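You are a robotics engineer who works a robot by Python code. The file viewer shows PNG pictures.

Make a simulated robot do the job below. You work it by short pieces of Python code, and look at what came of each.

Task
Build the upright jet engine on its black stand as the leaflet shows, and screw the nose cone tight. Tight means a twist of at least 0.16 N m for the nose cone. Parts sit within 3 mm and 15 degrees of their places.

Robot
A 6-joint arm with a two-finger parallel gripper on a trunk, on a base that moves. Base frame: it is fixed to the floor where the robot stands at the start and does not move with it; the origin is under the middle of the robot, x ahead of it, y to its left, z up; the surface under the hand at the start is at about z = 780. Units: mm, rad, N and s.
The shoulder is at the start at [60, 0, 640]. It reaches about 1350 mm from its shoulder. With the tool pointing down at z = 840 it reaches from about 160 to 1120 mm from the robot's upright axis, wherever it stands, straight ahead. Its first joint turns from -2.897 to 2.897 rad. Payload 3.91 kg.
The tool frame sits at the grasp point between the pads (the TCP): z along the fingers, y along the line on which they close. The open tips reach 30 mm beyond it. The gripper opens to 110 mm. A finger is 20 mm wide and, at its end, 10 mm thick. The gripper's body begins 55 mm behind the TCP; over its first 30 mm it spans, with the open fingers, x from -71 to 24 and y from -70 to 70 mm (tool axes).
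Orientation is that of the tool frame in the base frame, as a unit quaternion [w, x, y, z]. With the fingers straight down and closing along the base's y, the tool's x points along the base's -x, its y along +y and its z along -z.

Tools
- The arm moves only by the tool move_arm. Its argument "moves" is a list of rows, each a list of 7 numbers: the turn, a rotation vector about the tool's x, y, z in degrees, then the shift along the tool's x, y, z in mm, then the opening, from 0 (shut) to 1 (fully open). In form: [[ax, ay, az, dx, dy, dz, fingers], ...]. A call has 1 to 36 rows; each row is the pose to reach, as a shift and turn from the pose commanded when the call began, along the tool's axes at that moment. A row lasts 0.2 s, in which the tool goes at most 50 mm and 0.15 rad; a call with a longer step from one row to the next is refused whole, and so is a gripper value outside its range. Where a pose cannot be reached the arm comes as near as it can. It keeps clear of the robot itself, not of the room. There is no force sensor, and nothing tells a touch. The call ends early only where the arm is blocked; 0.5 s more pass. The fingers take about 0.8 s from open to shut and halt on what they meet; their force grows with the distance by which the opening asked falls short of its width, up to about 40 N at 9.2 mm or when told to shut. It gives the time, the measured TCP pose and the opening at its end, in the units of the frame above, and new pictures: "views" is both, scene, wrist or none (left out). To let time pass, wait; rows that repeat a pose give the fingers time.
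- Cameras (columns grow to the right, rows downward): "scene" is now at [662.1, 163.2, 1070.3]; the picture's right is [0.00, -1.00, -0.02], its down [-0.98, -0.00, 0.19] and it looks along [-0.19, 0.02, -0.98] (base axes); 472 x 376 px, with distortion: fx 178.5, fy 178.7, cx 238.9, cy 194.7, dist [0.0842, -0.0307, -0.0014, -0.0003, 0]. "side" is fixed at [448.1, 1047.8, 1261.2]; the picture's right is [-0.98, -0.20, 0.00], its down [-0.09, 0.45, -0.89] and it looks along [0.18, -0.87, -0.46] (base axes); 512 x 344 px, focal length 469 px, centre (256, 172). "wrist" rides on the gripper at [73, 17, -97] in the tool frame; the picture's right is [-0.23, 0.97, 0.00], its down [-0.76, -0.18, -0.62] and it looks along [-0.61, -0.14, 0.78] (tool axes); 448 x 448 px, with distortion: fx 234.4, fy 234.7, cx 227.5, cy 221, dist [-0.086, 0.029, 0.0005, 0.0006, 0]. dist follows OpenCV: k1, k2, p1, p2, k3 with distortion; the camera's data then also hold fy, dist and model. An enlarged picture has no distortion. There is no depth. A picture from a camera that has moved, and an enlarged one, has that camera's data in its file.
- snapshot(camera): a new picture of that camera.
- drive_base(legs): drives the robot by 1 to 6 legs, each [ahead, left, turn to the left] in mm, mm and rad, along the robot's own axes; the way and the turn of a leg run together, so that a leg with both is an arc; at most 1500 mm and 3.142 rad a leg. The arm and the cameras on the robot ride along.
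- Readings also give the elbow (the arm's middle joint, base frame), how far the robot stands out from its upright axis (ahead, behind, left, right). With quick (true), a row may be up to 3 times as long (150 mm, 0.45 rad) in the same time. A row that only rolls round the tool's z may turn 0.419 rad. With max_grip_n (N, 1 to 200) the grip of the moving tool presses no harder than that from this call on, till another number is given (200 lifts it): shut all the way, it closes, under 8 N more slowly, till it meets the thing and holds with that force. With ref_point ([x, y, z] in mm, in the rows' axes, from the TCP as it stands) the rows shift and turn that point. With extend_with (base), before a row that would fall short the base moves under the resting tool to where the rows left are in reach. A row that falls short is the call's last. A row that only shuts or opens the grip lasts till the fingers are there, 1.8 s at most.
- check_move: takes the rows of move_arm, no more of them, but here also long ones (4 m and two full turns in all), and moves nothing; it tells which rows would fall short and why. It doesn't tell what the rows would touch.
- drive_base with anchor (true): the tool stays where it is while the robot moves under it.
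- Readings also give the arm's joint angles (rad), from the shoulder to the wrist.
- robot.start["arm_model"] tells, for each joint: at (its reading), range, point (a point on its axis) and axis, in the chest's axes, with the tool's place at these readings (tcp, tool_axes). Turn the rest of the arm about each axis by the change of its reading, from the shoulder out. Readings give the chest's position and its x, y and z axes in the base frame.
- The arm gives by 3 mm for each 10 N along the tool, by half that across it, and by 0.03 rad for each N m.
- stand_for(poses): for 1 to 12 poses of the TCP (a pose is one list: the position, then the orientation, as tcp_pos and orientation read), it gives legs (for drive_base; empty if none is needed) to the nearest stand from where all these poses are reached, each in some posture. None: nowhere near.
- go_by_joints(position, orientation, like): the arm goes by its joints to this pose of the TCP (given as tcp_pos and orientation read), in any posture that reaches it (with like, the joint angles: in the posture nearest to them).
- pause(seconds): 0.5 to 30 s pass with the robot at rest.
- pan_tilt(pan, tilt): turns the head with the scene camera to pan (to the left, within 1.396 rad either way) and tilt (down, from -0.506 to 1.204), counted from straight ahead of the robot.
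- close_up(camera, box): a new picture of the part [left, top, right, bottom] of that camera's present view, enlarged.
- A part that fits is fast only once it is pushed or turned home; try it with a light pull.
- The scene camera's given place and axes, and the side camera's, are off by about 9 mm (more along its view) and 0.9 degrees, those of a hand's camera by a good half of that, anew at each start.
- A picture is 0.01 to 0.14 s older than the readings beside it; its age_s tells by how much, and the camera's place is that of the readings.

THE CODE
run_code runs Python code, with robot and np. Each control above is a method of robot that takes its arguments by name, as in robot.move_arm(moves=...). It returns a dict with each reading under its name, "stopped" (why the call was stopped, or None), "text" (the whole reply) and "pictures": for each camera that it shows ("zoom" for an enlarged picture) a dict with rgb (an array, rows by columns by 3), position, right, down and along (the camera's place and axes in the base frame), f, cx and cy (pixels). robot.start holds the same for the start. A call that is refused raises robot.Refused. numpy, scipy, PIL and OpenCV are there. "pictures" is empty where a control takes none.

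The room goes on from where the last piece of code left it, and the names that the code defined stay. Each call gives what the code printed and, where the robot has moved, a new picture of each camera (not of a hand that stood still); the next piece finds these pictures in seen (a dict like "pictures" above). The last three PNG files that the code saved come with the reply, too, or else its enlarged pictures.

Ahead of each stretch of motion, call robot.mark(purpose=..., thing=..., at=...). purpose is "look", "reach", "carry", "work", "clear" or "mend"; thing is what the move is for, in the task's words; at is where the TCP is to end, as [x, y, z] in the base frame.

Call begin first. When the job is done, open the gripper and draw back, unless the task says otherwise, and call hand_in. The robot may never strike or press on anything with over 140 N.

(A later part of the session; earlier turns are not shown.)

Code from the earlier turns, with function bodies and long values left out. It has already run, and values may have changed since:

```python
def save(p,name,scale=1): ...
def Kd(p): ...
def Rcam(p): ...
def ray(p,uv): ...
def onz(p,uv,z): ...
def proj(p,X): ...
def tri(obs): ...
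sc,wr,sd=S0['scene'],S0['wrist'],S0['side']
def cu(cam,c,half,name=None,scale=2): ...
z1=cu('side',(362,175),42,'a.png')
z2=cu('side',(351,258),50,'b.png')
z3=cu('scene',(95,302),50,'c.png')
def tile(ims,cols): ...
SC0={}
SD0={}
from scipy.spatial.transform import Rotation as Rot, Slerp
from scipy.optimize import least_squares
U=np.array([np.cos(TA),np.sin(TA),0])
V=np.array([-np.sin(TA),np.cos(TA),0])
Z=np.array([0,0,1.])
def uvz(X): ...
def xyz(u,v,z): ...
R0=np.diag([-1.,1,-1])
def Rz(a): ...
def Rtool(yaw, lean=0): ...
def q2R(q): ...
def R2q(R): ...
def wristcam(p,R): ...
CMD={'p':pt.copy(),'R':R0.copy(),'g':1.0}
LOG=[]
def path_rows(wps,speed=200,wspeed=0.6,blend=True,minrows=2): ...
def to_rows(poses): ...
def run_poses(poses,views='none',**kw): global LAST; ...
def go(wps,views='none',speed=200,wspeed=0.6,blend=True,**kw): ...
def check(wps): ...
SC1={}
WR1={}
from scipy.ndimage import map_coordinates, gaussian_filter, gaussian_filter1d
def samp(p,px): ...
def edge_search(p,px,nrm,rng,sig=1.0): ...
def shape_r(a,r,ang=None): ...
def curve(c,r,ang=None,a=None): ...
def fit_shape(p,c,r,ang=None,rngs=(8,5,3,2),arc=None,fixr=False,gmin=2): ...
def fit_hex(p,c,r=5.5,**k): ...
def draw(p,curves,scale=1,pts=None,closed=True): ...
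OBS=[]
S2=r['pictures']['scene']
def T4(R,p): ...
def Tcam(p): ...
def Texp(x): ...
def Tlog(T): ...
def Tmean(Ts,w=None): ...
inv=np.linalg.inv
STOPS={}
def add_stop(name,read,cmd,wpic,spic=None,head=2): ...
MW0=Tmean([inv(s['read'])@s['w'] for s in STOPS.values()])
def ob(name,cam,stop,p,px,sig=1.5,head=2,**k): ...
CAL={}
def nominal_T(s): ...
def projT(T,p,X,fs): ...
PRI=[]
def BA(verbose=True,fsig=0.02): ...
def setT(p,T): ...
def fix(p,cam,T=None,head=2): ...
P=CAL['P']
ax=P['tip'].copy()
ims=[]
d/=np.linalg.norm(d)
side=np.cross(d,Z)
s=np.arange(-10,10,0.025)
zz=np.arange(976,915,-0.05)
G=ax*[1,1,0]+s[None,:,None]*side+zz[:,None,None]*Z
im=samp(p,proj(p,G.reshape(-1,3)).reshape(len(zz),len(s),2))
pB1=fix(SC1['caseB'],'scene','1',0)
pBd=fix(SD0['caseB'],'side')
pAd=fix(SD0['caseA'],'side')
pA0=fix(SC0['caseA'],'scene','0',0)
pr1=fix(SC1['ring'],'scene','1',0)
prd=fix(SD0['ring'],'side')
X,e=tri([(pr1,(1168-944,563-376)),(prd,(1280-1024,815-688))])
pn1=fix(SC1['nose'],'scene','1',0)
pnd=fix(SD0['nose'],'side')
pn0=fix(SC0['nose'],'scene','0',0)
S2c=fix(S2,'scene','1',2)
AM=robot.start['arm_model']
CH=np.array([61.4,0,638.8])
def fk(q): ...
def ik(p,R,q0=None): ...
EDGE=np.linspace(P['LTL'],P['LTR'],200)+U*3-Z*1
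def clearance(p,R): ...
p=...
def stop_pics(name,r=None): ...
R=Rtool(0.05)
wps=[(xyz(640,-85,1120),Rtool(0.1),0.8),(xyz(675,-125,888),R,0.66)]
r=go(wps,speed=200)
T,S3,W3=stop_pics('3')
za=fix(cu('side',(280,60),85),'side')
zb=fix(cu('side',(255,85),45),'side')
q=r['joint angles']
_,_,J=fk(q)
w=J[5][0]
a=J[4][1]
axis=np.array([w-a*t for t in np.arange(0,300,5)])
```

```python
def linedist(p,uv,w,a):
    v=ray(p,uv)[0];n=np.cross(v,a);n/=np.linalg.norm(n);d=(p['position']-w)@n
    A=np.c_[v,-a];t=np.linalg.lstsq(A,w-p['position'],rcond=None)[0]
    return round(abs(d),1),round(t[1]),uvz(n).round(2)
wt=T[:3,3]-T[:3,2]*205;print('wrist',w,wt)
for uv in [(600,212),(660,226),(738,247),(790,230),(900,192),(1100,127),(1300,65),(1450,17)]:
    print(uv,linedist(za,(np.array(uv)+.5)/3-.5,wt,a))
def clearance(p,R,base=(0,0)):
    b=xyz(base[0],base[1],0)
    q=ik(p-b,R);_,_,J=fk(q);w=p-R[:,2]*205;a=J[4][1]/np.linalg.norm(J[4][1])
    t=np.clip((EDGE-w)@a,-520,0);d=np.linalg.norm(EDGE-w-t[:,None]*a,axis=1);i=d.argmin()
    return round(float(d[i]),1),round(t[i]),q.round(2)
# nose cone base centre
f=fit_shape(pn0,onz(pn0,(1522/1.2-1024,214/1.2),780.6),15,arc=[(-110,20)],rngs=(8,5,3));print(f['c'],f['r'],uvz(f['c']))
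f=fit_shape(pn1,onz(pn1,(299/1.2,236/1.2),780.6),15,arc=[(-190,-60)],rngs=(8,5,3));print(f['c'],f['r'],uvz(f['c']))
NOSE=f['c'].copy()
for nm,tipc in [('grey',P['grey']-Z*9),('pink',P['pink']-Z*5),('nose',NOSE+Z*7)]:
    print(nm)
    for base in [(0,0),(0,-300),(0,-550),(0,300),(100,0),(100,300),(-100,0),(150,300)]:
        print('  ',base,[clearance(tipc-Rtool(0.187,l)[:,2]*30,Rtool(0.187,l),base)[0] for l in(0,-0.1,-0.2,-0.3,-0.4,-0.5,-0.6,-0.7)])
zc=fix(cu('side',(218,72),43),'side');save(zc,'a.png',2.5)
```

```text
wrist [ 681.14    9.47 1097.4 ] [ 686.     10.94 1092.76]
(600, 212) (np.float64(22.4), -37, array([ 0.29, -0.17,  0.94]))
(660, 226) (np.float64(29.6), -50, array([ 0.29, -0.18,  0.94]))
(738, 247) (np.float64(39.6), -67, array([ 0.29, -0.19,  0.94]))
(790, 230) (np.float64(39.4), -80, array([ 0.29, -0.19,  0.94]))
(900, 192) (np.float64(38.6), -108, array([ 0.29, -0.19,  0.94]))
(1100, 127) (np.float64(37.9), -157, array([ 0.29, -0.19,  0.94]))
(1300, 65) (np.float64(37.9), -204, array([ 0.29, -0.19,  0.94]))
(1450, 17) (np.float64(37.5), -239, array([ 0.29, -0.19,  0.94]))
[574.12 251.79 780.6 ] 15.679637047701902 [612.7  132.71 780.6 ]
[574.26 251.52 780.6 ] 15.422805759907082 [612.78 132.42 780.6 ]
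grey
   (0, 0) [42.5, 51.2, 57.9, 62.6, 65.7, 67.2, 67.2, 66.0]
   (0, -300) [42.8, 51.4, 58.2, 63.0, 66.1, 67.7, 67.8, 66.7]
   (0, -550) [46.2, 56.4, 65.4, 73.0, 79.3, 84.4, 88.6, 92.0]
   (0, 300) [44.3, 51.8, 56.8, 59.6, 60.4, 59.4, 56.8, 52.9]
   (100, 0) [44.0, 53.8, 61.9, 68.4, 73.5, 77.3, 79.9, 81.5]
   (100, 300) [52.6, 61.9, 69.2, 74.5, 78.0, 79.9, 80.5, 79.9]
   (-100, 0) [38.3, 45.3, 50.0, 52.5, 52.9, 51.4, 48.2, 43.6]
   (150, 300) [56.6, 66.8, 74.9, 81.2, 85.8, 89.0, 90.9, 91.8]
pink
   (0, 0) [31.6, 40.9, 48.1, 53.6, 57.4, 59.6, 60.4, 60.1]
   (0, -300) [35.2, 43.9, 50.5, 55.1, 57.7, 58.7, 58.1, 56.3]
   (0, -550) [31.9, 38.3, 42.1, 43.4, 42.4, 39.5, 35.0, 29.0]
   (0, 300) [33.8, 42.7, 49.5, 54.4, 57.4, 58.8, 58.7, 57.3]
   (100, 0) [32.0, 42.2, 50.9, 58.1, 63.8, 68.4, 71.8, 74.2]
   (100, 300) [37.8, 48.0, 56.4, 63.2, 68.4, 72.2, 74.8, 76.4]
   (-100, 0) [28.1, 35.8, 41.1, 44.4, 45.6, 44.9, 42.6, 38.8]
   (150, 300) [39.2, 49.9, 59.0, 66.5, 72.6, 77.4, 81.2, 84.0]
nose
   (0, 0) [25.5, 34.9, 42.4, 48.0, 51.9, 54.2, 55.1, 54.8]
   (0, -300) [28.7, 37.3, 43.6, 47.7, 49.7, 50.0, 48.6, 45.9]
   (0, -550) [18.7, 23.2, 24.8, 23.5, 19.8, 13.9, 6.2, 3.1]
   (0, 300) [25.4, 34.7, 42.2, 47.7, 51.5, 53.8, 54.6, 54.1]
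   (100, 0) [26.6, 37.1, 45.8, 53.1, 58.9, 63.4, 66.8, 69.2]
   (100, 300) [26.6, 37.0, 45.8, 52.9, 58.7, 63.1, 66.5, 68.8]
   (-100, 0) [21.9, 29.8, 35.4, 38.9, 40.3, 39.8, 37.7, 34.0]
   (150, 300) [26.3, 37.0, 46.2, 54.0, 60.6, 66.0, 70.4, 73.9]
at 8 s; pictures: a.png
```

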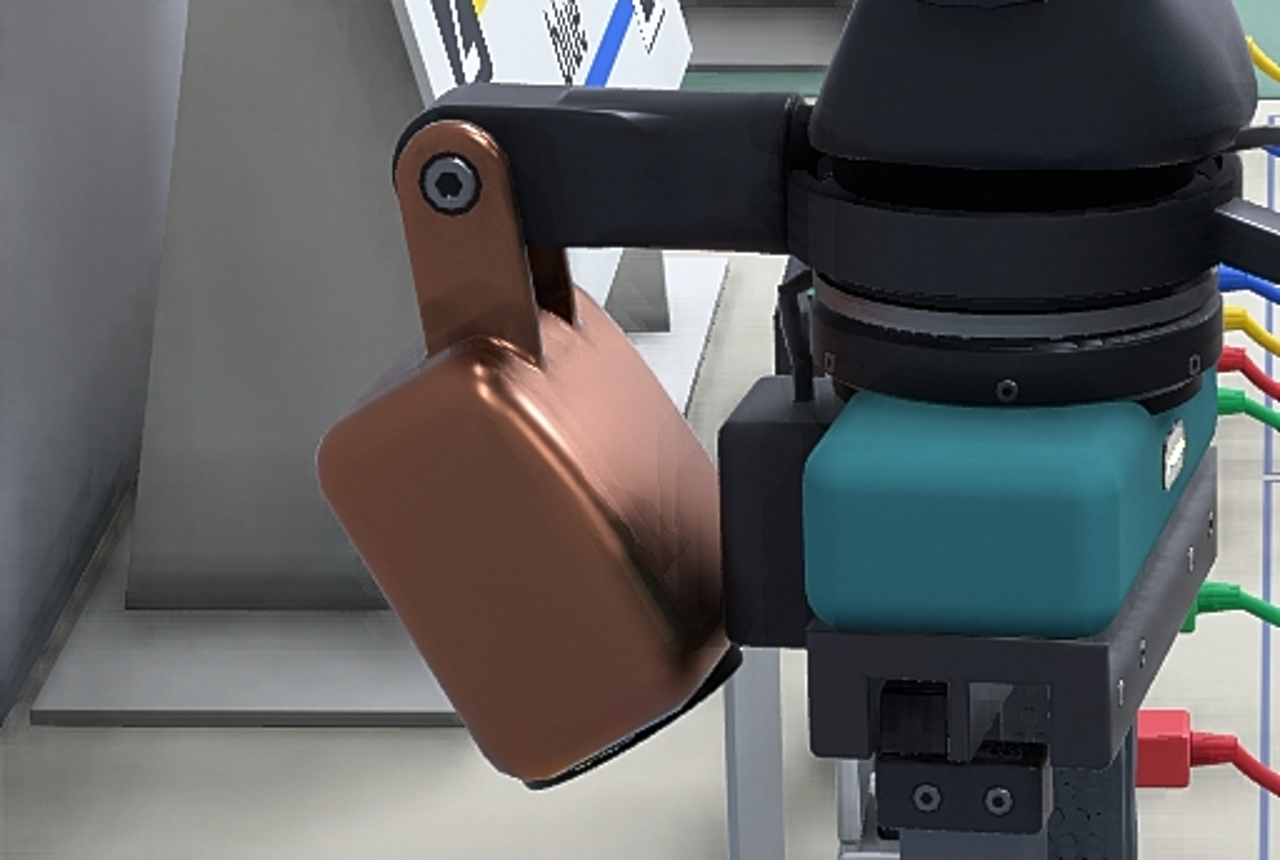

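```python
def on_tool_y(p,uv,T,y):
    o=(inv(T)@np.r_[p['position'],1])[:3];v=ray(p,uv)[0]@T[:3,:3];return o+v*(y-o[1])/v[1]
for nm,uv,y in [('head back',(12,640),25),('head low',(143,840),20),('head front',(268,765),0),('head top',(112,560),25),('pivot',(92,472),15),('br top',(110,415),0),('cam r',(818,565),19),('cam low',(733,633),19),('cam top',(745,500),19),('cam l',(673,565),19),('body l',(315,820),70),('body r',(493,826),70),('teal top',(410,625),70),('box',(258,750),25),('cable',(745,465),17)]:
    print(nm,on_tool_y(za,(np.array(uv)+.5)/3-.5,T,y))
def sd_box(X,c,h,R=None):
    d=X-c
    if R is not None: d=d@R
    q=abs(d)-h;return np.linalg.norm(np.maximum(q,0),axis=1)+np.minimum(q.max(1),0)
def sd_cap(X,a,b,r):
    a=np.array(a,float);b=np.array(b,float);t=np.clip((X-a)@(b-a)/((b-a)@(b-a)+1e-9),0,1);return np.linalg.norm(X-a-t[:,None]*(b-a),axis=1)-r
RH=Rot.from_rotvec([0,0.527,0]).as_matrix()
def hand_sd(X,w,fingers=True):
    A=np.array;d={}
    if fingers:
        Y=X*[1,1,1];Y[:,1]=abs(Y[:,1])
        d['finger']=np.minimum(sd_box(Y,A([0,w/2+5,19]),A([10,5,11])),sd_box(Y,A([0,w/2+10,-24]),A([11,10,32])))
    d['body']=np.minimum(sd_box(X,A([0,0,-80]),A([24,70,25])),sd_box(X,A([-32,0,-85]),A([8,28,20])))
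    d['wrist']=np.minimum(sd_cap(X,(0,0,-115),(0,0,-165),35),sd_cap(X,(0,0,-205),(0,0,-205),66))
    d['head']=np.minimum(sd_box(X,A([-70,0,-68]),A([20,38,33]),RH),sd_box(X,A([-62,0,-122]),A([32,18,20])))
    d['wcam']=np.minimum(sd_cap(X,(79,19,-103),(79,19,-103),21),sd_cap(X,(30,7,-128),(72,17,-115),12))
    return d
def cyl_pts(c,r,z0,z1,a0=0,a1=2*np.pi,cap=True):
    a=np.linspace(a0,a1,max(8,int((a1-a0)*r/3)));zs=np.linspace(z0,z1,max(2,int((z1-z0)/4)))
    pts=[np.c_[c[0]+r*np.cos(a),c[1]+r*np.sin(a),z+0*a] for z in zs]
    if cap: pts+=[np.c_[c[0]+k*np.cos(a),c[1]+k*np.sin(a),z1+0*a] for k in np.arange(0,r,5)]
    return np.vstack(pts)
def half_pts(e1,e2,z0=780.6,z1=922):
    c=(np.array(e1)+np.array(e2))/2;a0=np.arctan2(e1[1]-c[1],e1[0]-c[0]);return cyl_pts(c,44,z0,z1,a0,a0+np.pi,False)
OB={}
OB['B']=half_pts([699.1,-79.5],[769.4,-125.9]);OB['A']=half_pts([704.6,424.3],[757.8,490.9])
lb=np.array([[P['LBL']*(1-s)*(1-t)+P['LBR']*s*(1-t)+P['LTL']*(1-s)*t+P['LTR']*s*t+U*3 for s in np.linspace(0,1,85)] for t in np.linspace(0,1,50)]).reshape(-1,3)
gus=np.array([xyz(555+(487-555)*t,v,783+(995-783)*t) for v in(112,-132) for t in np.linspace(0,1,60)])
OB['leaflet']=np.vstack([lb,gus])
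for k,r_ in [('grey',25),('orange',37),('pink',31),('red',29),('green',28),('blue',38),('purple',33),('yellow',60)]:
    OB[k]=cyl_pts(P[k],r_,780.6,P[k][2]) if k in('grey','red') else np.vstack([cyl_pts(P[k],12,780.6,P[k][2]),cyl_pts(P[k],r_,780.6,P[k][2]-(7 if k!='yellow' else 12))])
OB['nose']=cyl_pts(NOSE,15.5,780.6,818);OB['ring']=cyl_pts([599.6,468.3],66,780.6,830,cap=False)
OB['shaft']=np.vstack([cyl_pts(ax,5.8,792,972),cyl_pts(ax,72,780.6,793)])
def gaps(p,R,w,skip=(),arm=True):
    out={}
    for k,X in OB.items():
        if k in skip or np.linalg.norm(X[:,:2]-p[:2],axis=1).min()>330: continue
        for part,d in hand_sd((X-p)@R,w).items(): out[k+'/'+part]=round(float(d.min()),1)
    if arm: out['leaflet/forearm']=round(clearance(p,R)[0]-39,1)
    return dict(sorted(out.items(),key=lambda t:t[1])[:4])
def Rtool2(yaw,lean,roll): return Rz(yaw)@Rot.from_rotvec([roll,-lean,0]).as_matrix()@R0
print('now',gaps(CMD['p'],CMD['R'],73))
res=[]
for yw in range(-170,171,10):
    for l in (-0.3,-0.2,-0.12,0,0.12,0.2,0.3):
        R=Rtool(0.187+np.radians(yw),l);p=P['grey']-Z*8-R[:,2]*30
        g=gaps(p,R,64,skip=('grey',));res.append((min(g.values()),yw,l,g))
res.sort(key=lambda t:-t[0]);print(*res[:12],sep='\n')
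print('cone angles',np.degrees(np.arctan2(-79.5+102.7,699.1-734.2)))
```

```text
head back [-104.74   25.    -90.57]
head low [-74.46  20.   -37.89]
head front [-45.2    0.   -53.05]
head top [ -77.79   25.   -111.94]
pivot [ -84.39   15.   -131.25]
br top [ -82.9     0.   -142.07]
cam r [  98.16   19.   -115.76]
cam low [ 77.58  19.   -98.03]
cam top [  79.88   19.   -131.04]
cam l [  62.41   19.   -114.42]
body l [-18.6   70.   -61.86]
body r [ 25.35  70.   -62.41]
teal top [   5.71   70.   -111.05]
box [-42.19  25.   -64.76]
cable [  79.5    17.   -139.07]
now {'B/body': 29.3, 'B/finger': 34.0, 'grey/finger': 48.1, 'leaflet/forearm': 59.8}
(13.8, 160, 0.12, {'leaflet/forearm': 13.8, 'B/body': 14.5, 'B/wcam': 18.8, 'B/wrist': 21.7})
(13.2, -130, 0.3, {'B/body': 13.2, 'B/finger': 14.4, 'leaflet/forearm': 14.7, 'B/head': 26.5})
(13.2, 50, -0.3, {'B/body': 13.2, 'B/finger': 14.4, 'leaflet/forearm': 14.7, 'yellow/head': 37.9})
(11.9, 150, 0.12, {'B/wcam': 11.9, 'leaflet/forearm': 13.0, 'B/wrist': 20.2, 'B/body': 21.7})
(10.7, -120, 0.3, {'leaflet/forearm': 10.7, 'B/finger': 20.4, 'B/head': 22.4, 'B/body': 24.2})
(10.7, 60, -0.3, {'leaflet/forearm': 10.7, 'B/finger': 20.4, 'B/body': 24.2, 'yellow/finger': 35.3})
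(10.6, 150, 0.2, {'B/wrist': 10.6, 'B/body': 11.5, 'B/wcam': 15.7, 'leaflet/forearm': 17.3})
(10.1, -120, 0.2, {'leaflet/forearm': 10.1, 'B/body': 15.4, 'B/finger': 18.3, 'B/head': 22.4})
(10.1, 60, -0.2, {'leaflet/forearm': 10.1, 'B/body': 15.4, 'B/finger': 18.3, 'leaflet/finger': 37.3})
(8.7, 140, 0.2, {'B/wrist': 8.7, 'B/wcam': 11.9, 'B/body': 15.5, 'leaflet/forearm': 15.6})
(8.3, -120, 0.12, {'B/body': 8.3, 'leaflet/forearm': 8.5, 'B/finger': 16.8, 'B/head': 22.4})
(8.3, 60, -0.12, {'B/body': 8.3, 'leaflet/forearm': 8.5, 'B/finger': 16.8, 'leaflet/finger': 36.8})
cone angles 146.53654610915072
at 8 s; pictures: none, as the robot has not moved
```

```python
FULL={'scene':(sc['f'],472,376),'wrist':(wr['f'],448,448)}
def camfull(cam,T):
    if cam=='side': return fix(sd,'side')
    return fix(S2 if cam=='scene' else wr,cam,T)
def zoom_at(cam,X,T=None,half=None,size=None):
    """enlarged picture round the point X (world if T is the tool pose, tool frame if T is None)"""
    pf=camfull(cam,T)
    if (np.array(X)-pf['position'])@pf['along']<5: return None,None
    uv=proj(pf,X);H,W=pf['rgb'].shape[:2]
    if not(4<uv[0]<W-4 and 4<uv[1]<H-4): return None,None
    h=half or {'scene':40,'wrist':38,'side':43}[cam]
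    if size: h=min(W/2,max(h,size*pf['f']/((np.array(X)-pf['position'])@pf['along'])*W/H*1.15))
    raw=cu(cam,uv,h);return raw,fix(raw,cam,T)
def fit_bore(p,name,c,rngs=(14,8,5,3,2),ang=None):
    if name in('grey','red'): return fit_shape(p,c,6.12,rngs=rngs)
    return fit_hex(p,c,5.25,rngs=rngs) if ang is None else fit_shape(p,c,5.25,ang,rngs=rngs)
def quality(p,f):
    X=onz(p,f['e'],f['c'][2])-f['c'];d=np.hypot(X[:,0],X[:,1])-shape_r(np.arctan2(X[:,1],X[:,0]),f['r'],f['ang']);return (abs(d)<0.15).sum()/120
def observe(stop,items):
    ims=[]
    for name,cam in items:
        raw,p=zoom_at(cam,CAL['P'][name],stop)
        if raw is None: print(name,cam,'out of view');continue
        f=fit_bore(p,name,CAL['P'][name]);ql=quality(p,f)
        print(name,cam,'shift',f['c']-CAL['P'][name],'r %.2f'%f['r'],'ang',None if f['ang'] is None else round(np.degrees(f['ang']),1),'q %.2f'%ql)
        ims.append(draw(p,[curve(f['c'],f['r'],f['ang'])]))
        if ql>0.75: OBS.append(dict(name=name,cam=cam,stop=stop,p=raw,px=f['px'],sig=0.6,head=2,ang_r=f['r']/((f['c']-p['position'])@p['along']),rname='rr' if name in('grey','red') else 'rh'))
    return ims
ims=observe('3',[('grey','scene'),('grey','wrist'),('yellow','wrist'),('red','wrist'),('orange','wrist'),('pink','scene')])
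raw,p=zoom_at('wrist',P['plate']*0+xyz(552,-220,783),'3');ims.append(raw['rgb'])
save(tile(ims,4),'a.png')
BA(fsig=0.0005);P=CAL['P']
for s in STOPS: print(s,'true-cmd',CAL['T'][s][:3,3]-STOPS[s]['cmd'][:3,3],np.degrees(Rot.from_matrix(CAL['T'][s][:3,:3]@STOPS[s]['cmd'][:3,:3].T).as_rotvec()),'true-read',CAL['T'][s][:3,3]-STOPS[s]['read'][:3,3],'true-wcam',CAL['T'][s][:3,3]-(STOPS[s]['w']@inv(MW0))[:3,3])
def path_gap(poses,skip=(),every=1):
    worst={}
    for i,(p,R,g) in enumerate(poses[::every]):
        for k,v in gaps(p,R,g*110,skip).items():
            if v<worst.get(k,(1e9,))[0]: worst[k]=(v,i*every)
    return sorted(worst.items(),key=lambda t:t[1])[:5]
Rg=Rtool(0.187+np.radians(54),-0.27);pg=P['grey']-Z*8-Rg[:,2]*30
wps=[(pg+Z*38+U*8+V*10,Rg,0.6),(pg+Z*20,Rg,0.6)]
print(path_gap(path_rows(wps,120,0.6)),gaps(pg,Rg,66))
```

```text
grey scene shift [1.08 0.84 0.  ] r 6.09 ang None q 1.00
grey wrist shift [0.41 0.54 0.  ] r 6.09 ang None q 1.00
yellow wrist shift [-0.23  0.16  0.  ] r 5.20 ang 20.1 q 1.00
red wrist shift [ 0.07 -0.74  0.  ] r 6.08 ang None q 1.00
orange wrist shift [-0.56 -0.96  0.  ] r 5.18 ang 47.6 q 1.00
pink scene shift [-0.01  0.21  0.  ] r 5.60 ang 44.1 q 0.33
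cost 51.49563345477249 n 120
side [-2.28 -8.25 -6.58] [ 0.01  0.2  -0.02] [0.] +- [1.87 1.25 2.07] [0.05]
scene [4.94 0.57 9.08] [-0.54 -0.08  0.21] [0.] +- [0.23 0.25 0.36] [0.05]
wrist [1.06 0.72 0.83] [-0.28 -0.01  0.13] [-0.] +- [0.26 0.36 0.5 ] [0.05]
h0 [ 0.26 -0.29  0.31] [0.04 0.1  0.03] [] +- [0.4  0.41 0.36] []
fing [ 9.5  55.71 30.03] R {'rh': np.float64(5.222449100486804), 'rr': np.float64(6.123316639433749)}
LBL [318.9  270.58 785.72] uvz [366.3  201.83 785.72] +- [0.76 0.77 0.96]
LBR [ 396.43 -142.14  785.73] uvz [ 360.29 -218.07  785.73] +- [0.75 0.91 0.98]
LTL [ 465.61  296.99 1045.15] uvz [ 515.33  198.56 1045.15] +- [0.61 0.68 0.67]
LTR [ 543.17 -113.92 1045.2 ] uvz [ 509.71 -219.56 1045.2 ] +- [0.7  0.74 0.68]
blue [674.43 278.81 793.86] uvz [716.37 139.27 793.86] +- [0.63 0.57 0.69]
green [791.19 339.11 793.83] uvz [842.79 175.17 793.83] +- [0.8  0.72 0.71]
grey [646.77 -37.14 809.9 ] uvz [ 626.5  -164.89  809.9 ] +- [0.49 0.46 0.59]
orange [820.19 219.64 793.61] uvz [847.48  52.31 793.61] +- [0.76 0.61 0.83]
pin1 [410.26 448.72 799.03] uvz [491.23 358.27 799.03] +- [0.91 1.02 0.86]
pin2 [425.44 365.38 799.03] uvz [489.55 273.57 799.03] +- [0.84 0.9  0.86]
pink [607.73 147.17 793.83] uvz [624.86  23.5  793.83] +- [0.51 0.44 0.66]
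plate [507.46 305.09 782.57] uvz [557.96 198.19 782.57] +- [0.74 0.76 0.86]
purple [745.7  570.61 793.88] uvz [844.2  411.09 793.88] +- [1.06 1.07 0.74]
red [708.05 172.88 813.74] uvz [728.28  28.77 813.74] +- [0.55 0.47 0.64]
tabL [236.99 540.49 780.18] uvz [339.64 482.63 780.18] +- [1.31 1.49 1.24]
tabR [ 394.62 -296.79  780.15] uvz [ 327.8  -369.27  780.15] +- [1.01 1.69 1.29]
tip [417.61 407.01 971.87] uvz [490.15 315.93 971.87] +- [0.78 0.9  0.71]
yellow [768.98  20.26 811.78] uvz [ 757.68 -132.92  811.78] +- [0.59 0.49 0.67]
large: []
rr [ 0.12  0.11  1.55 -0.83  1.43 -0.29 -0.06  0.75 -0.73 -0.31  1.23  1.76 -1.25  0.46  1.22 -0.58 -0.24  0.67  1.25  0.12 -0.32  1.    1.24 -0.31
 -0.22 -0.57  0.07 -0.28 -0.22 -0.03]
0 true-cmd [ 0.25  0.23 -0.53] [-0.02  0.08  0.06] true-read [ 0.25  0.23 -0.53] true-wcam [ 0.11 -0.2   0.5 ]
1 true-cmd [-1.33  0.02 -0.15] [ 0.04  0.09 -0.09] true-read [ 0.61 -0.46  0.55] true-wcam [ 0.33  0.56 -0.62]
3 true-cmd [-0.89 -1.03 -0.05] [-0.05  0.1   0.03] true-read [0.39 0.96 0.35] true-wcam [-0.   -0.31  0.24]
[('grey/finger', (12.8, 12)), ('B/body', (15.2, 12)), ('B/finger', (15.2, 12)), ('leaflet/forearm', (25.6, 12))] {'grey/finger': 7.8, 'leaflet/forearm': 12.6, 'B/finger': 15.2, 'B/body': 15.3}
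at 8 s; pictures: a.png
```

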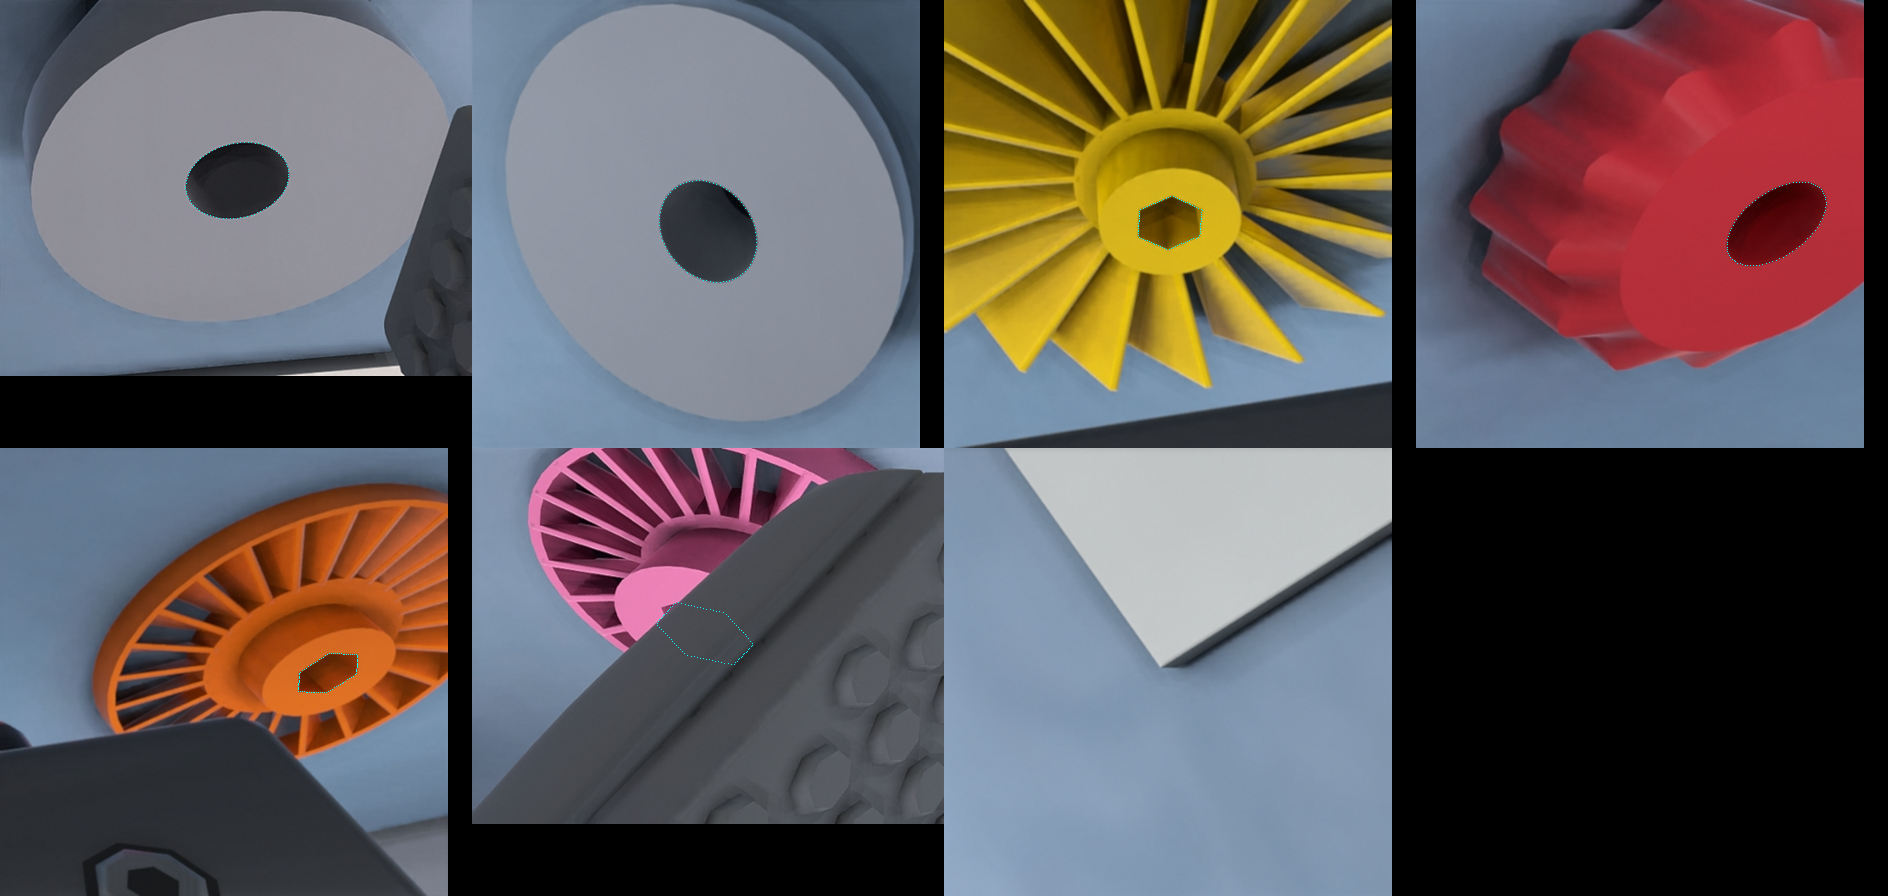

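```python
robot.mark(purpose='reach',thing='grey tail cone',at=pg.tolist())
r=go(wps,speed=120,wspeed=0.6)
T,S,W=stop_pics('4')
ims=observe('4',[('grey','scene'),('grey','wrist'),('yellow','scene')])
save(tile(ims,3),'c.png')
za=fix(cu('side',(275,80),110),'side');save(za,'a.png',3)
for uv in [(600,212)]: pass
```

```text
t 10.8 tcp [649.2, -31.0, 849.3] err [-0.99 -1.1  -1.52] rot [-0.02  0.01 -0.19] grip 65.8 q [-0.031, 0.073, 0.0, 1.909, -0.25, 1.29, -1.011] stopped None
Traceback (most recent call last):
  File "code20", line 16, in fit_bore
    if name in('grey','red'): return fit_shape(p,c,6.12,rngs=rngs)
                                     ~~~~~~~~~^^^^^^^^^^^^^^^^^^^^
  File "code11", line 30, in fit_shape
    X=onz(p,e[ok],c[2])
  File "code3", line 15, in onz
    v=ray(p,uv); o=np.array(p['position'],float)
  File "code3", line 11, in ray
    n=cv2.undistortPointsIter(uv,K,d,None,None,(3,100,1e-9)).reshape(-1,2)
      ~~~~~~~~~~~~~~~~~~~~~~~^^^^^^^^^^^^^^^^^^^^^^^^^^^^^^^
cv2.error: OpenCV(4.12.0) /io/opencv/modules/calib3d/src/undistort.dispatch.cpp:347: error: (-215:Assertion failed) CV_IS_MAT(_src) && CV_IS_MAT(_dst) && (_src->rows == 1 || _src->cols == 1) && (_dst->rows == 1 || _dst->cols == 1) && _src->cols + _src->rows - 1 == _dst->rows + _dst->cols - 1 && (CV_MAT_TYPE(_src->type) == CV_32FC2 || CV_MAT_TYPE(_src->type) == CV_64FC2) && (CV_MAT_TYPE(_dst->type) == CV_32FC2 || CV_MAT_TYPE(_dst->type) == CV_64FC2) in function 'cvUndistortPointsInternal'
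at 11 s; pictures: scene, wrist, side, 115_zoom.png
```

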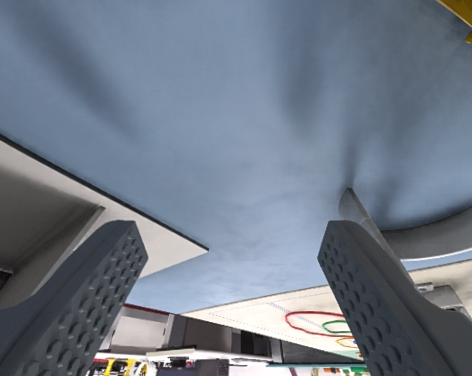

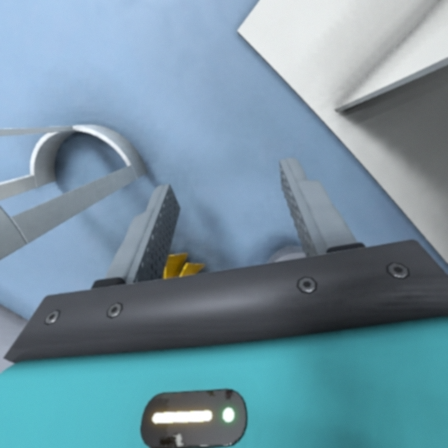

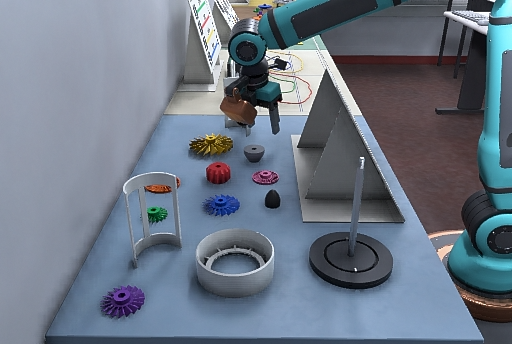

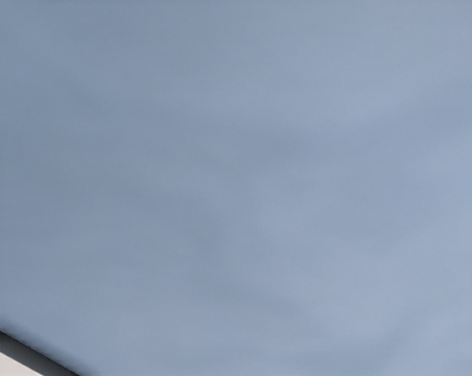

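```python
print(LOG[-1][1]['text'])
za=fix(cu('side',(250,120),90),'side');save(za,'a.png',3)
zg=fix(cu('side',(254,152),43),'side');save(zg,'b.png',2)
sdn=robot.snapshot(camera='side')['pictures']['side']
d=np.abs(sdn['rgb'].astype(int)-sd['rgb'].astype(int)).max(-1)
save(np.clip(d*3,0,255).astype(np.uint8),'c.png',2.5)
for p_,R_,g_ in []: pass
```

```text
t: 10.8
tcp_pos: [649.2, -31.0, 849.3]
orientation: [-0.114, -0.529, 0.838, -0.072]
grip_width: 65.8
joint angles: [-0.031, 0.073, 0.0, 1.909, -0.25, 1.29, -1.011]
elbow: [150.2, -0.5, 1229.0]
joints allow a turn about the tool's z of: [4.014, -1.92]
robot x, y, heading: [-1.3, 2.2, -0.002]
stands out: [735.0, 305.0, 305.0, 305.0]
chest position: [62.1, 0.5, 639.1]
chest axes: [[1.0, 0.0, -0.0033], [0.0, 1.0, 0.0], [0.0033, 0.0, 1.0]]
head pan, tilt: [0.009, 0.527]
at 11 s; pictures: a.png, b.png, c.png
```

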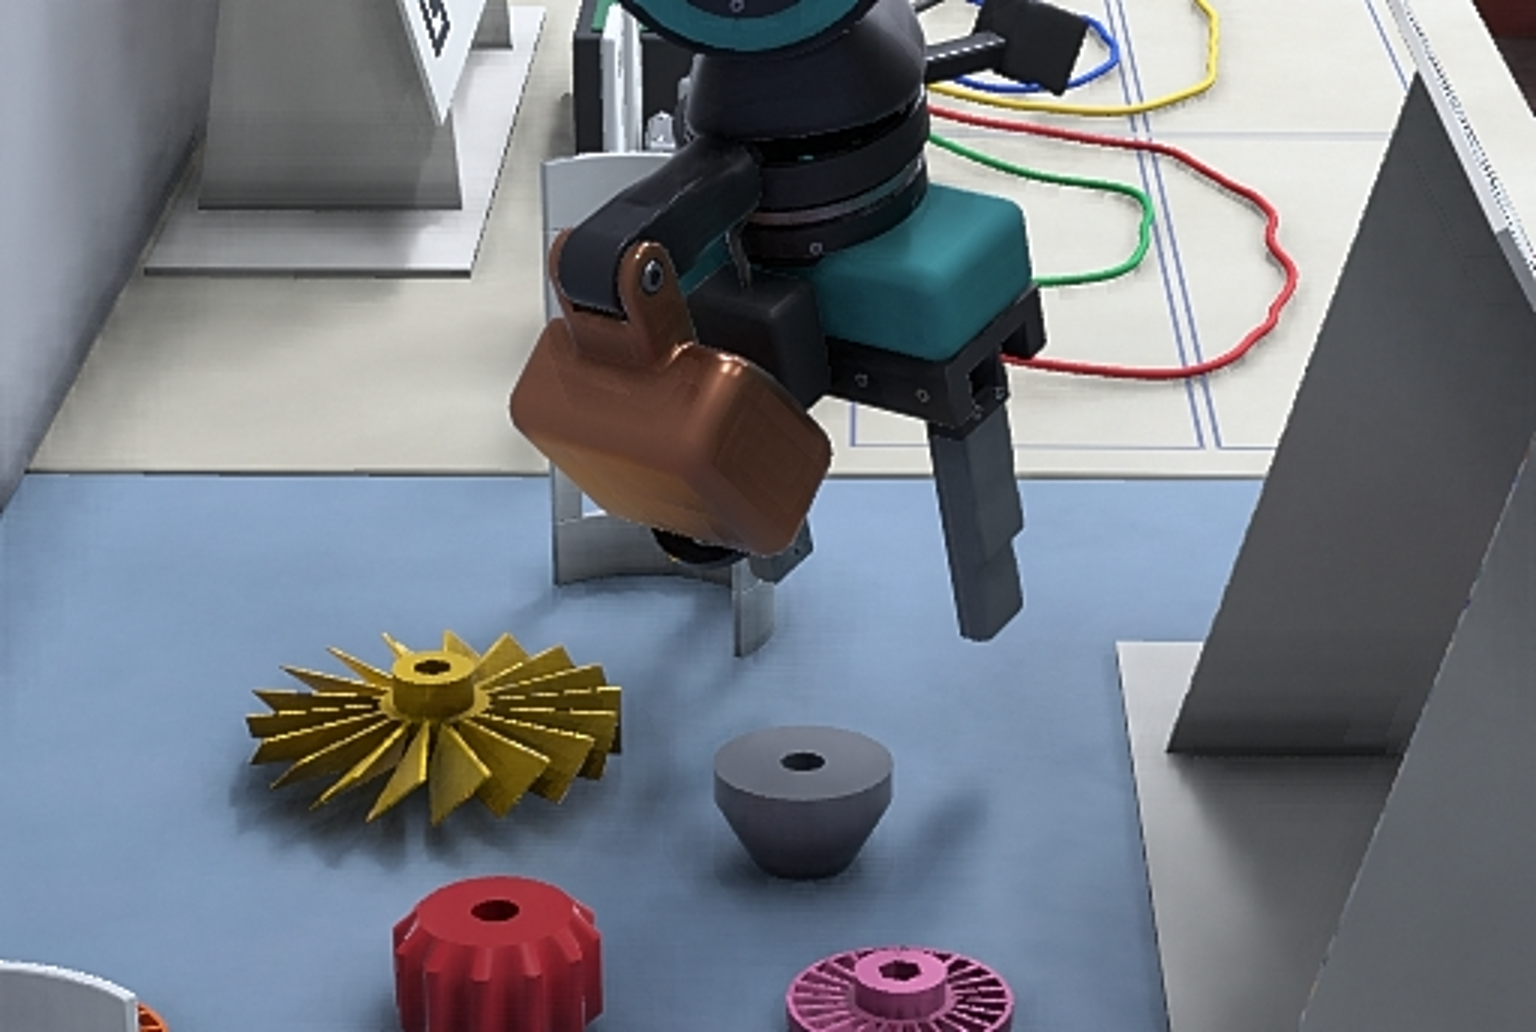

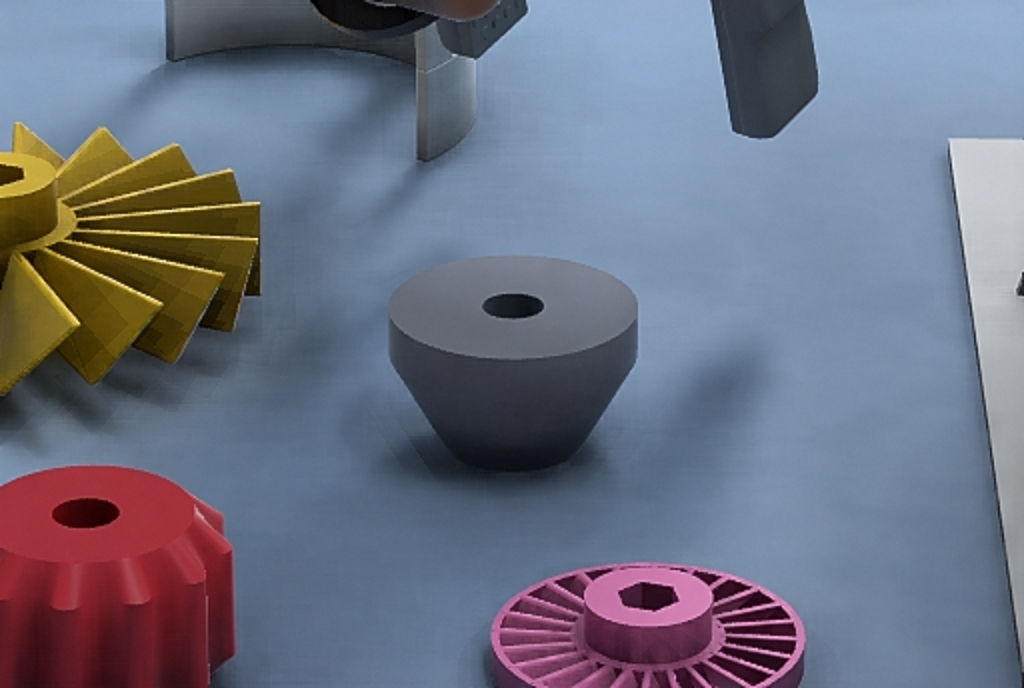

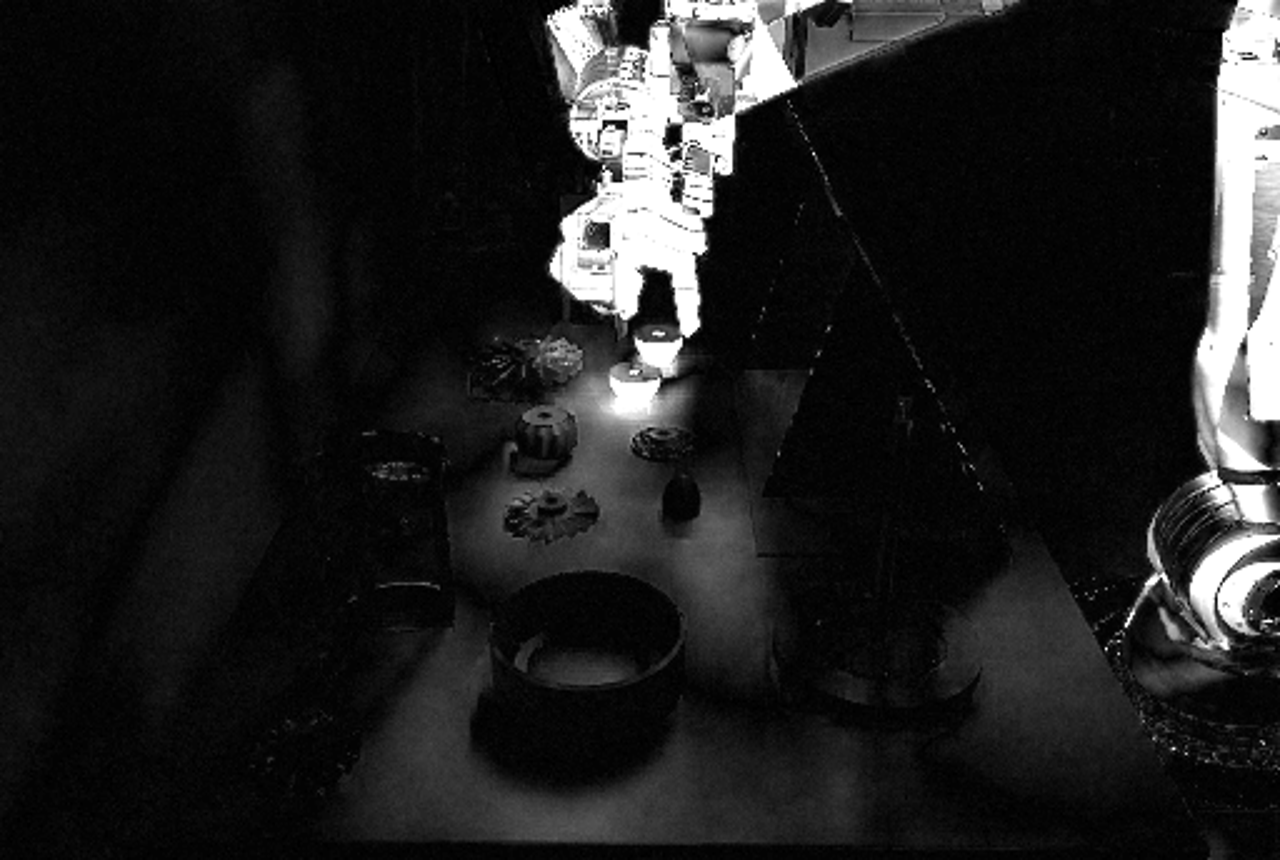

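```python
f=fit_shape(zg,onz(zg,(513/2,305/2),809.9),6.12,rngs=(5,3,2));f2=fit_shape(zg,f['c'],25,rngs=(5,3,2));print(f['c'],f['r'],f2['c'],f2['r'],uvz(f['c']))
for o in OBS:
    if o['name']=='grey': o['name']='grey_old'
CAL['P']['grey_old']=CAL['P']['grey'].copy();CAL['P']['grey']=f['c'].copy();P=CAL['P']
OBS.append(dict(name='grey',cam='side',stop=None,p=zg,px=f['px'],sig=0.5,head=2))
PRI.append(lambda P:(P['grey'][2]-P['grey_old'][2])/0.05)
OB['grey']=cyl_pts(P['grey'],25,780,809.9)
print(gaps(CMD['p'],CMD['R'],66))
res=[]
for yw in range(-30,71,10):
    for l in (-0.3,-0.2,-0.15,-0.1,-0.05,0):
        R=Rtool(0.187+np.radians(yw),l);p=P['grey']-Z*8-R[:,2]*30
        g=gaps(p,R,66,skip=('grey',));res.append((min(g.values()),yw,l,g))
res.sort(key=lambda t:-t[0])
for l in (-0.3,-0.2,-0.15,-0.1,-0.05,0): print([t for t in res if t[2]==l][0],[t[0] for t in sorted(res,key=lambda t:t[1]) if t[2]==l])
q=LAST['joint angles'];_,_,J=fk(q);a=J[4][1];wt=T[:3,3]-T[:3,2]*205
zf=fix(cu('side',(300,50),85),'side');save(draw(zf,[[wt-a*t for t in range(0,300,5)],[wt-a*t-39*(Z-a*a[2])/np.linalg.norm(Z-a*a[2]) for t in range(60,300,5)],EDGE[::4]],3),'a.png')
```

```text
[651.22  59.47 809.9 ] 6.018319456742779 [651.19  59.53 809.9 ] 24.947668414915857 [650.06 -71.09 809.9 ]
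{'B/finger': 15.2, 'B/body': 15.2, 'leaflet/forearm': 25.6, 'leaflet/finger': 44.5}
(30.2, -10, -0.3, {'pink/finger': 30.2, 'leaflet/forearm': 31.0, 'yellow/head': 32.2, 'red/finger': 43.2}) [28.3, 30.0, 30.2, 28.6, 28.0, 24.7, 21.9, 20.0, 19.6, 18.9, 14.7]
(26.9, 0, -0.2, {'leaflet/forearm': 26.9, 'pink/finger': 28.0, 'yellow/finger': 38.8, 'yellow/head': 40.7}) [24.7, 25.9, 26.6, 26.9, 26.6, 25.8, 22.6, 20.1, 19.6, 18.2, 15.3]
(23.9, 0, -0.15, {'leaflet/forearm': 23.9, 'pink/finger': 27.7, 'yellow/finger': 39.1, 'yellow/head': 45.1}) [22.3, 23.2, 23.8, 23.9, 23.7, 23.1, 22.2, 20.2, 19.2, 17.3, 15.1]
(20.5, 0, -0.1, {'leaflet/forearm': 20.5, 'pink/finger': 27.4, 'yellow/finger': 39.4, 'yellow/head': 49.4}) [19.4, 20.0, 20.4, 20.5, 20.4, 20.0, 19.3, 18.4, 17.3, 16.0, 14.5]
(16.6, -10, -0.05, {'leaflet/forearm': 16.6, 'pink/finger': 28.7, 'red/finger': 46.7, 'yellow/finger': 46.8}) [16.0, 16.4, 16.6, 16.6, 16.5, 16.3, 16.0, 15.5, 15.0, 14.3, 13.6]
(12.2, -30, 0, {'leaflet/forearm': 12.2, 'pink/finger': 37.0, 'red/finger': 44.5, 'yellow/finger': 58.0}) [12.2, 12.2, 12.2, 12.2, 12.2, 12.2, 12.2, 12.2, 12.2, 12.2, 12.2]
at 11 s; pictures: a.png
```

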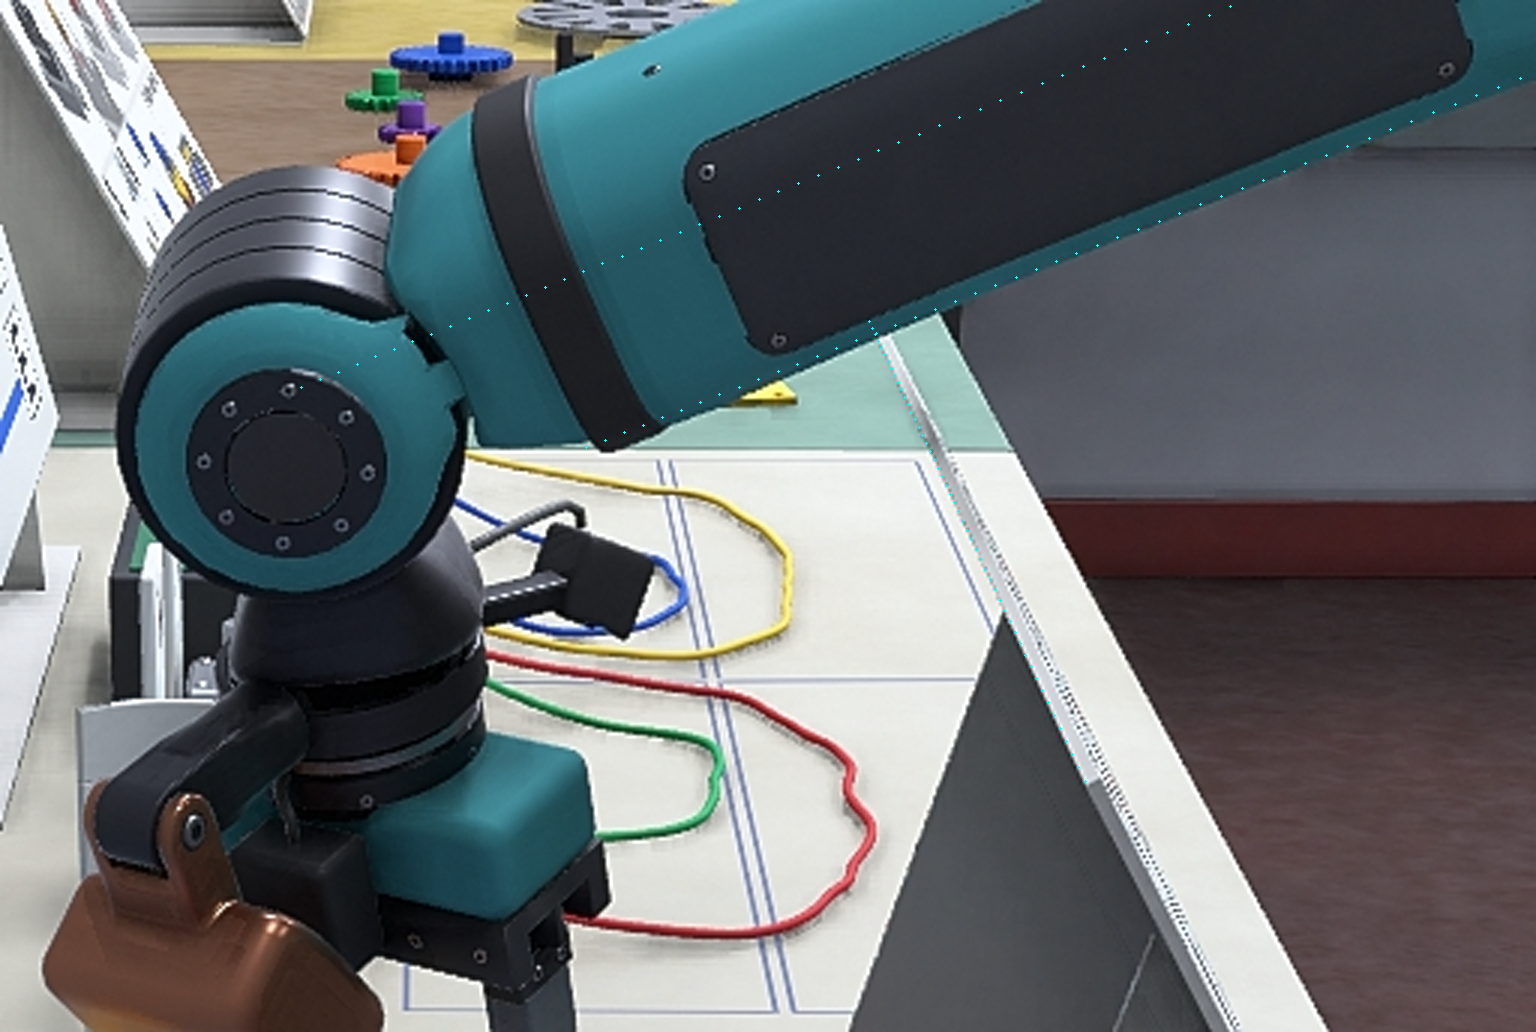

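```python
FR=42
def gaps(p,R,w,skip=(),arm=True):
    out={}
    for k,X in OB.items():
        if k in skip or np.linalg.norm(X[:,:2]-p[:2],axis=1).min()>330: continue
        for part,d in hand_sd((X-p)@R,w).items(): out[k+'/'+part]=round(float(d.min()),1)
    if arm: out['leaflet/forearm']=round(clearance(p,R)[0]-FR,1)
    return dict(sorted(out.items(),key=lambda t:t[1])[:4])
Rg=Rtool(0.187+np.radians(12),-0.1);pg=P['grey']-Z*9-Rg[:,2]*30
Rm=Slerp([0,1],Rot.from_matrix([CMD['R'],Rg]))(0.5).as_matrix()
wps=[(CMD['p']*.55+pg*.45+Z*27,Rm,0.62),(pg+Z*30,Rg,0.62),(pg+Z*18,Rg,0.62)]
print(path_gap(path_rows(wps,120,0.6)),gaps(pg,Rg,68))
robot.mark(purpose='reach',thing='grey tail cone',at=pg.tolist())
r=go(wps,speed=120,wspeed=0.6)
T,S,W=stop_pics('5')
ims=observe('5',[('grey','scene'),('grey','wrist')])
save(tile(ims,3),'c.png')
```

```text
[('grey/finger', (12.7, 8)), ('B/body', (16.1, 0)), ('B/finger', (17.5, 0)), ('leaflet/forearm', (24.2, 0)), ('yellow/finger', (35.7, 8))] {'grey/finger': 9.0, 'leaflet/forearm': 16.7, 'pink/finger': 26.4, 'yellow/finger': 31.0}
t 13.1 tcp [654.6, 60.4, 849.1] err [ 0.62 -0.23  0.35] rot [-0.24 -0.05  0.05] grip 67.7 q [-0.113, 0.077, 0.0, 1.897, -0.033, 1.262, -0.272] stopped None
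grey scene shift [ 1.5  -0.57  0.  ] r 6.10 ang None q 1.00
grey wrist shift [ 0.37 -0.43  0.  ] r 6.11 ang None q 1.00
at 13 s; pictures: scene, wrist, side, c.png
```

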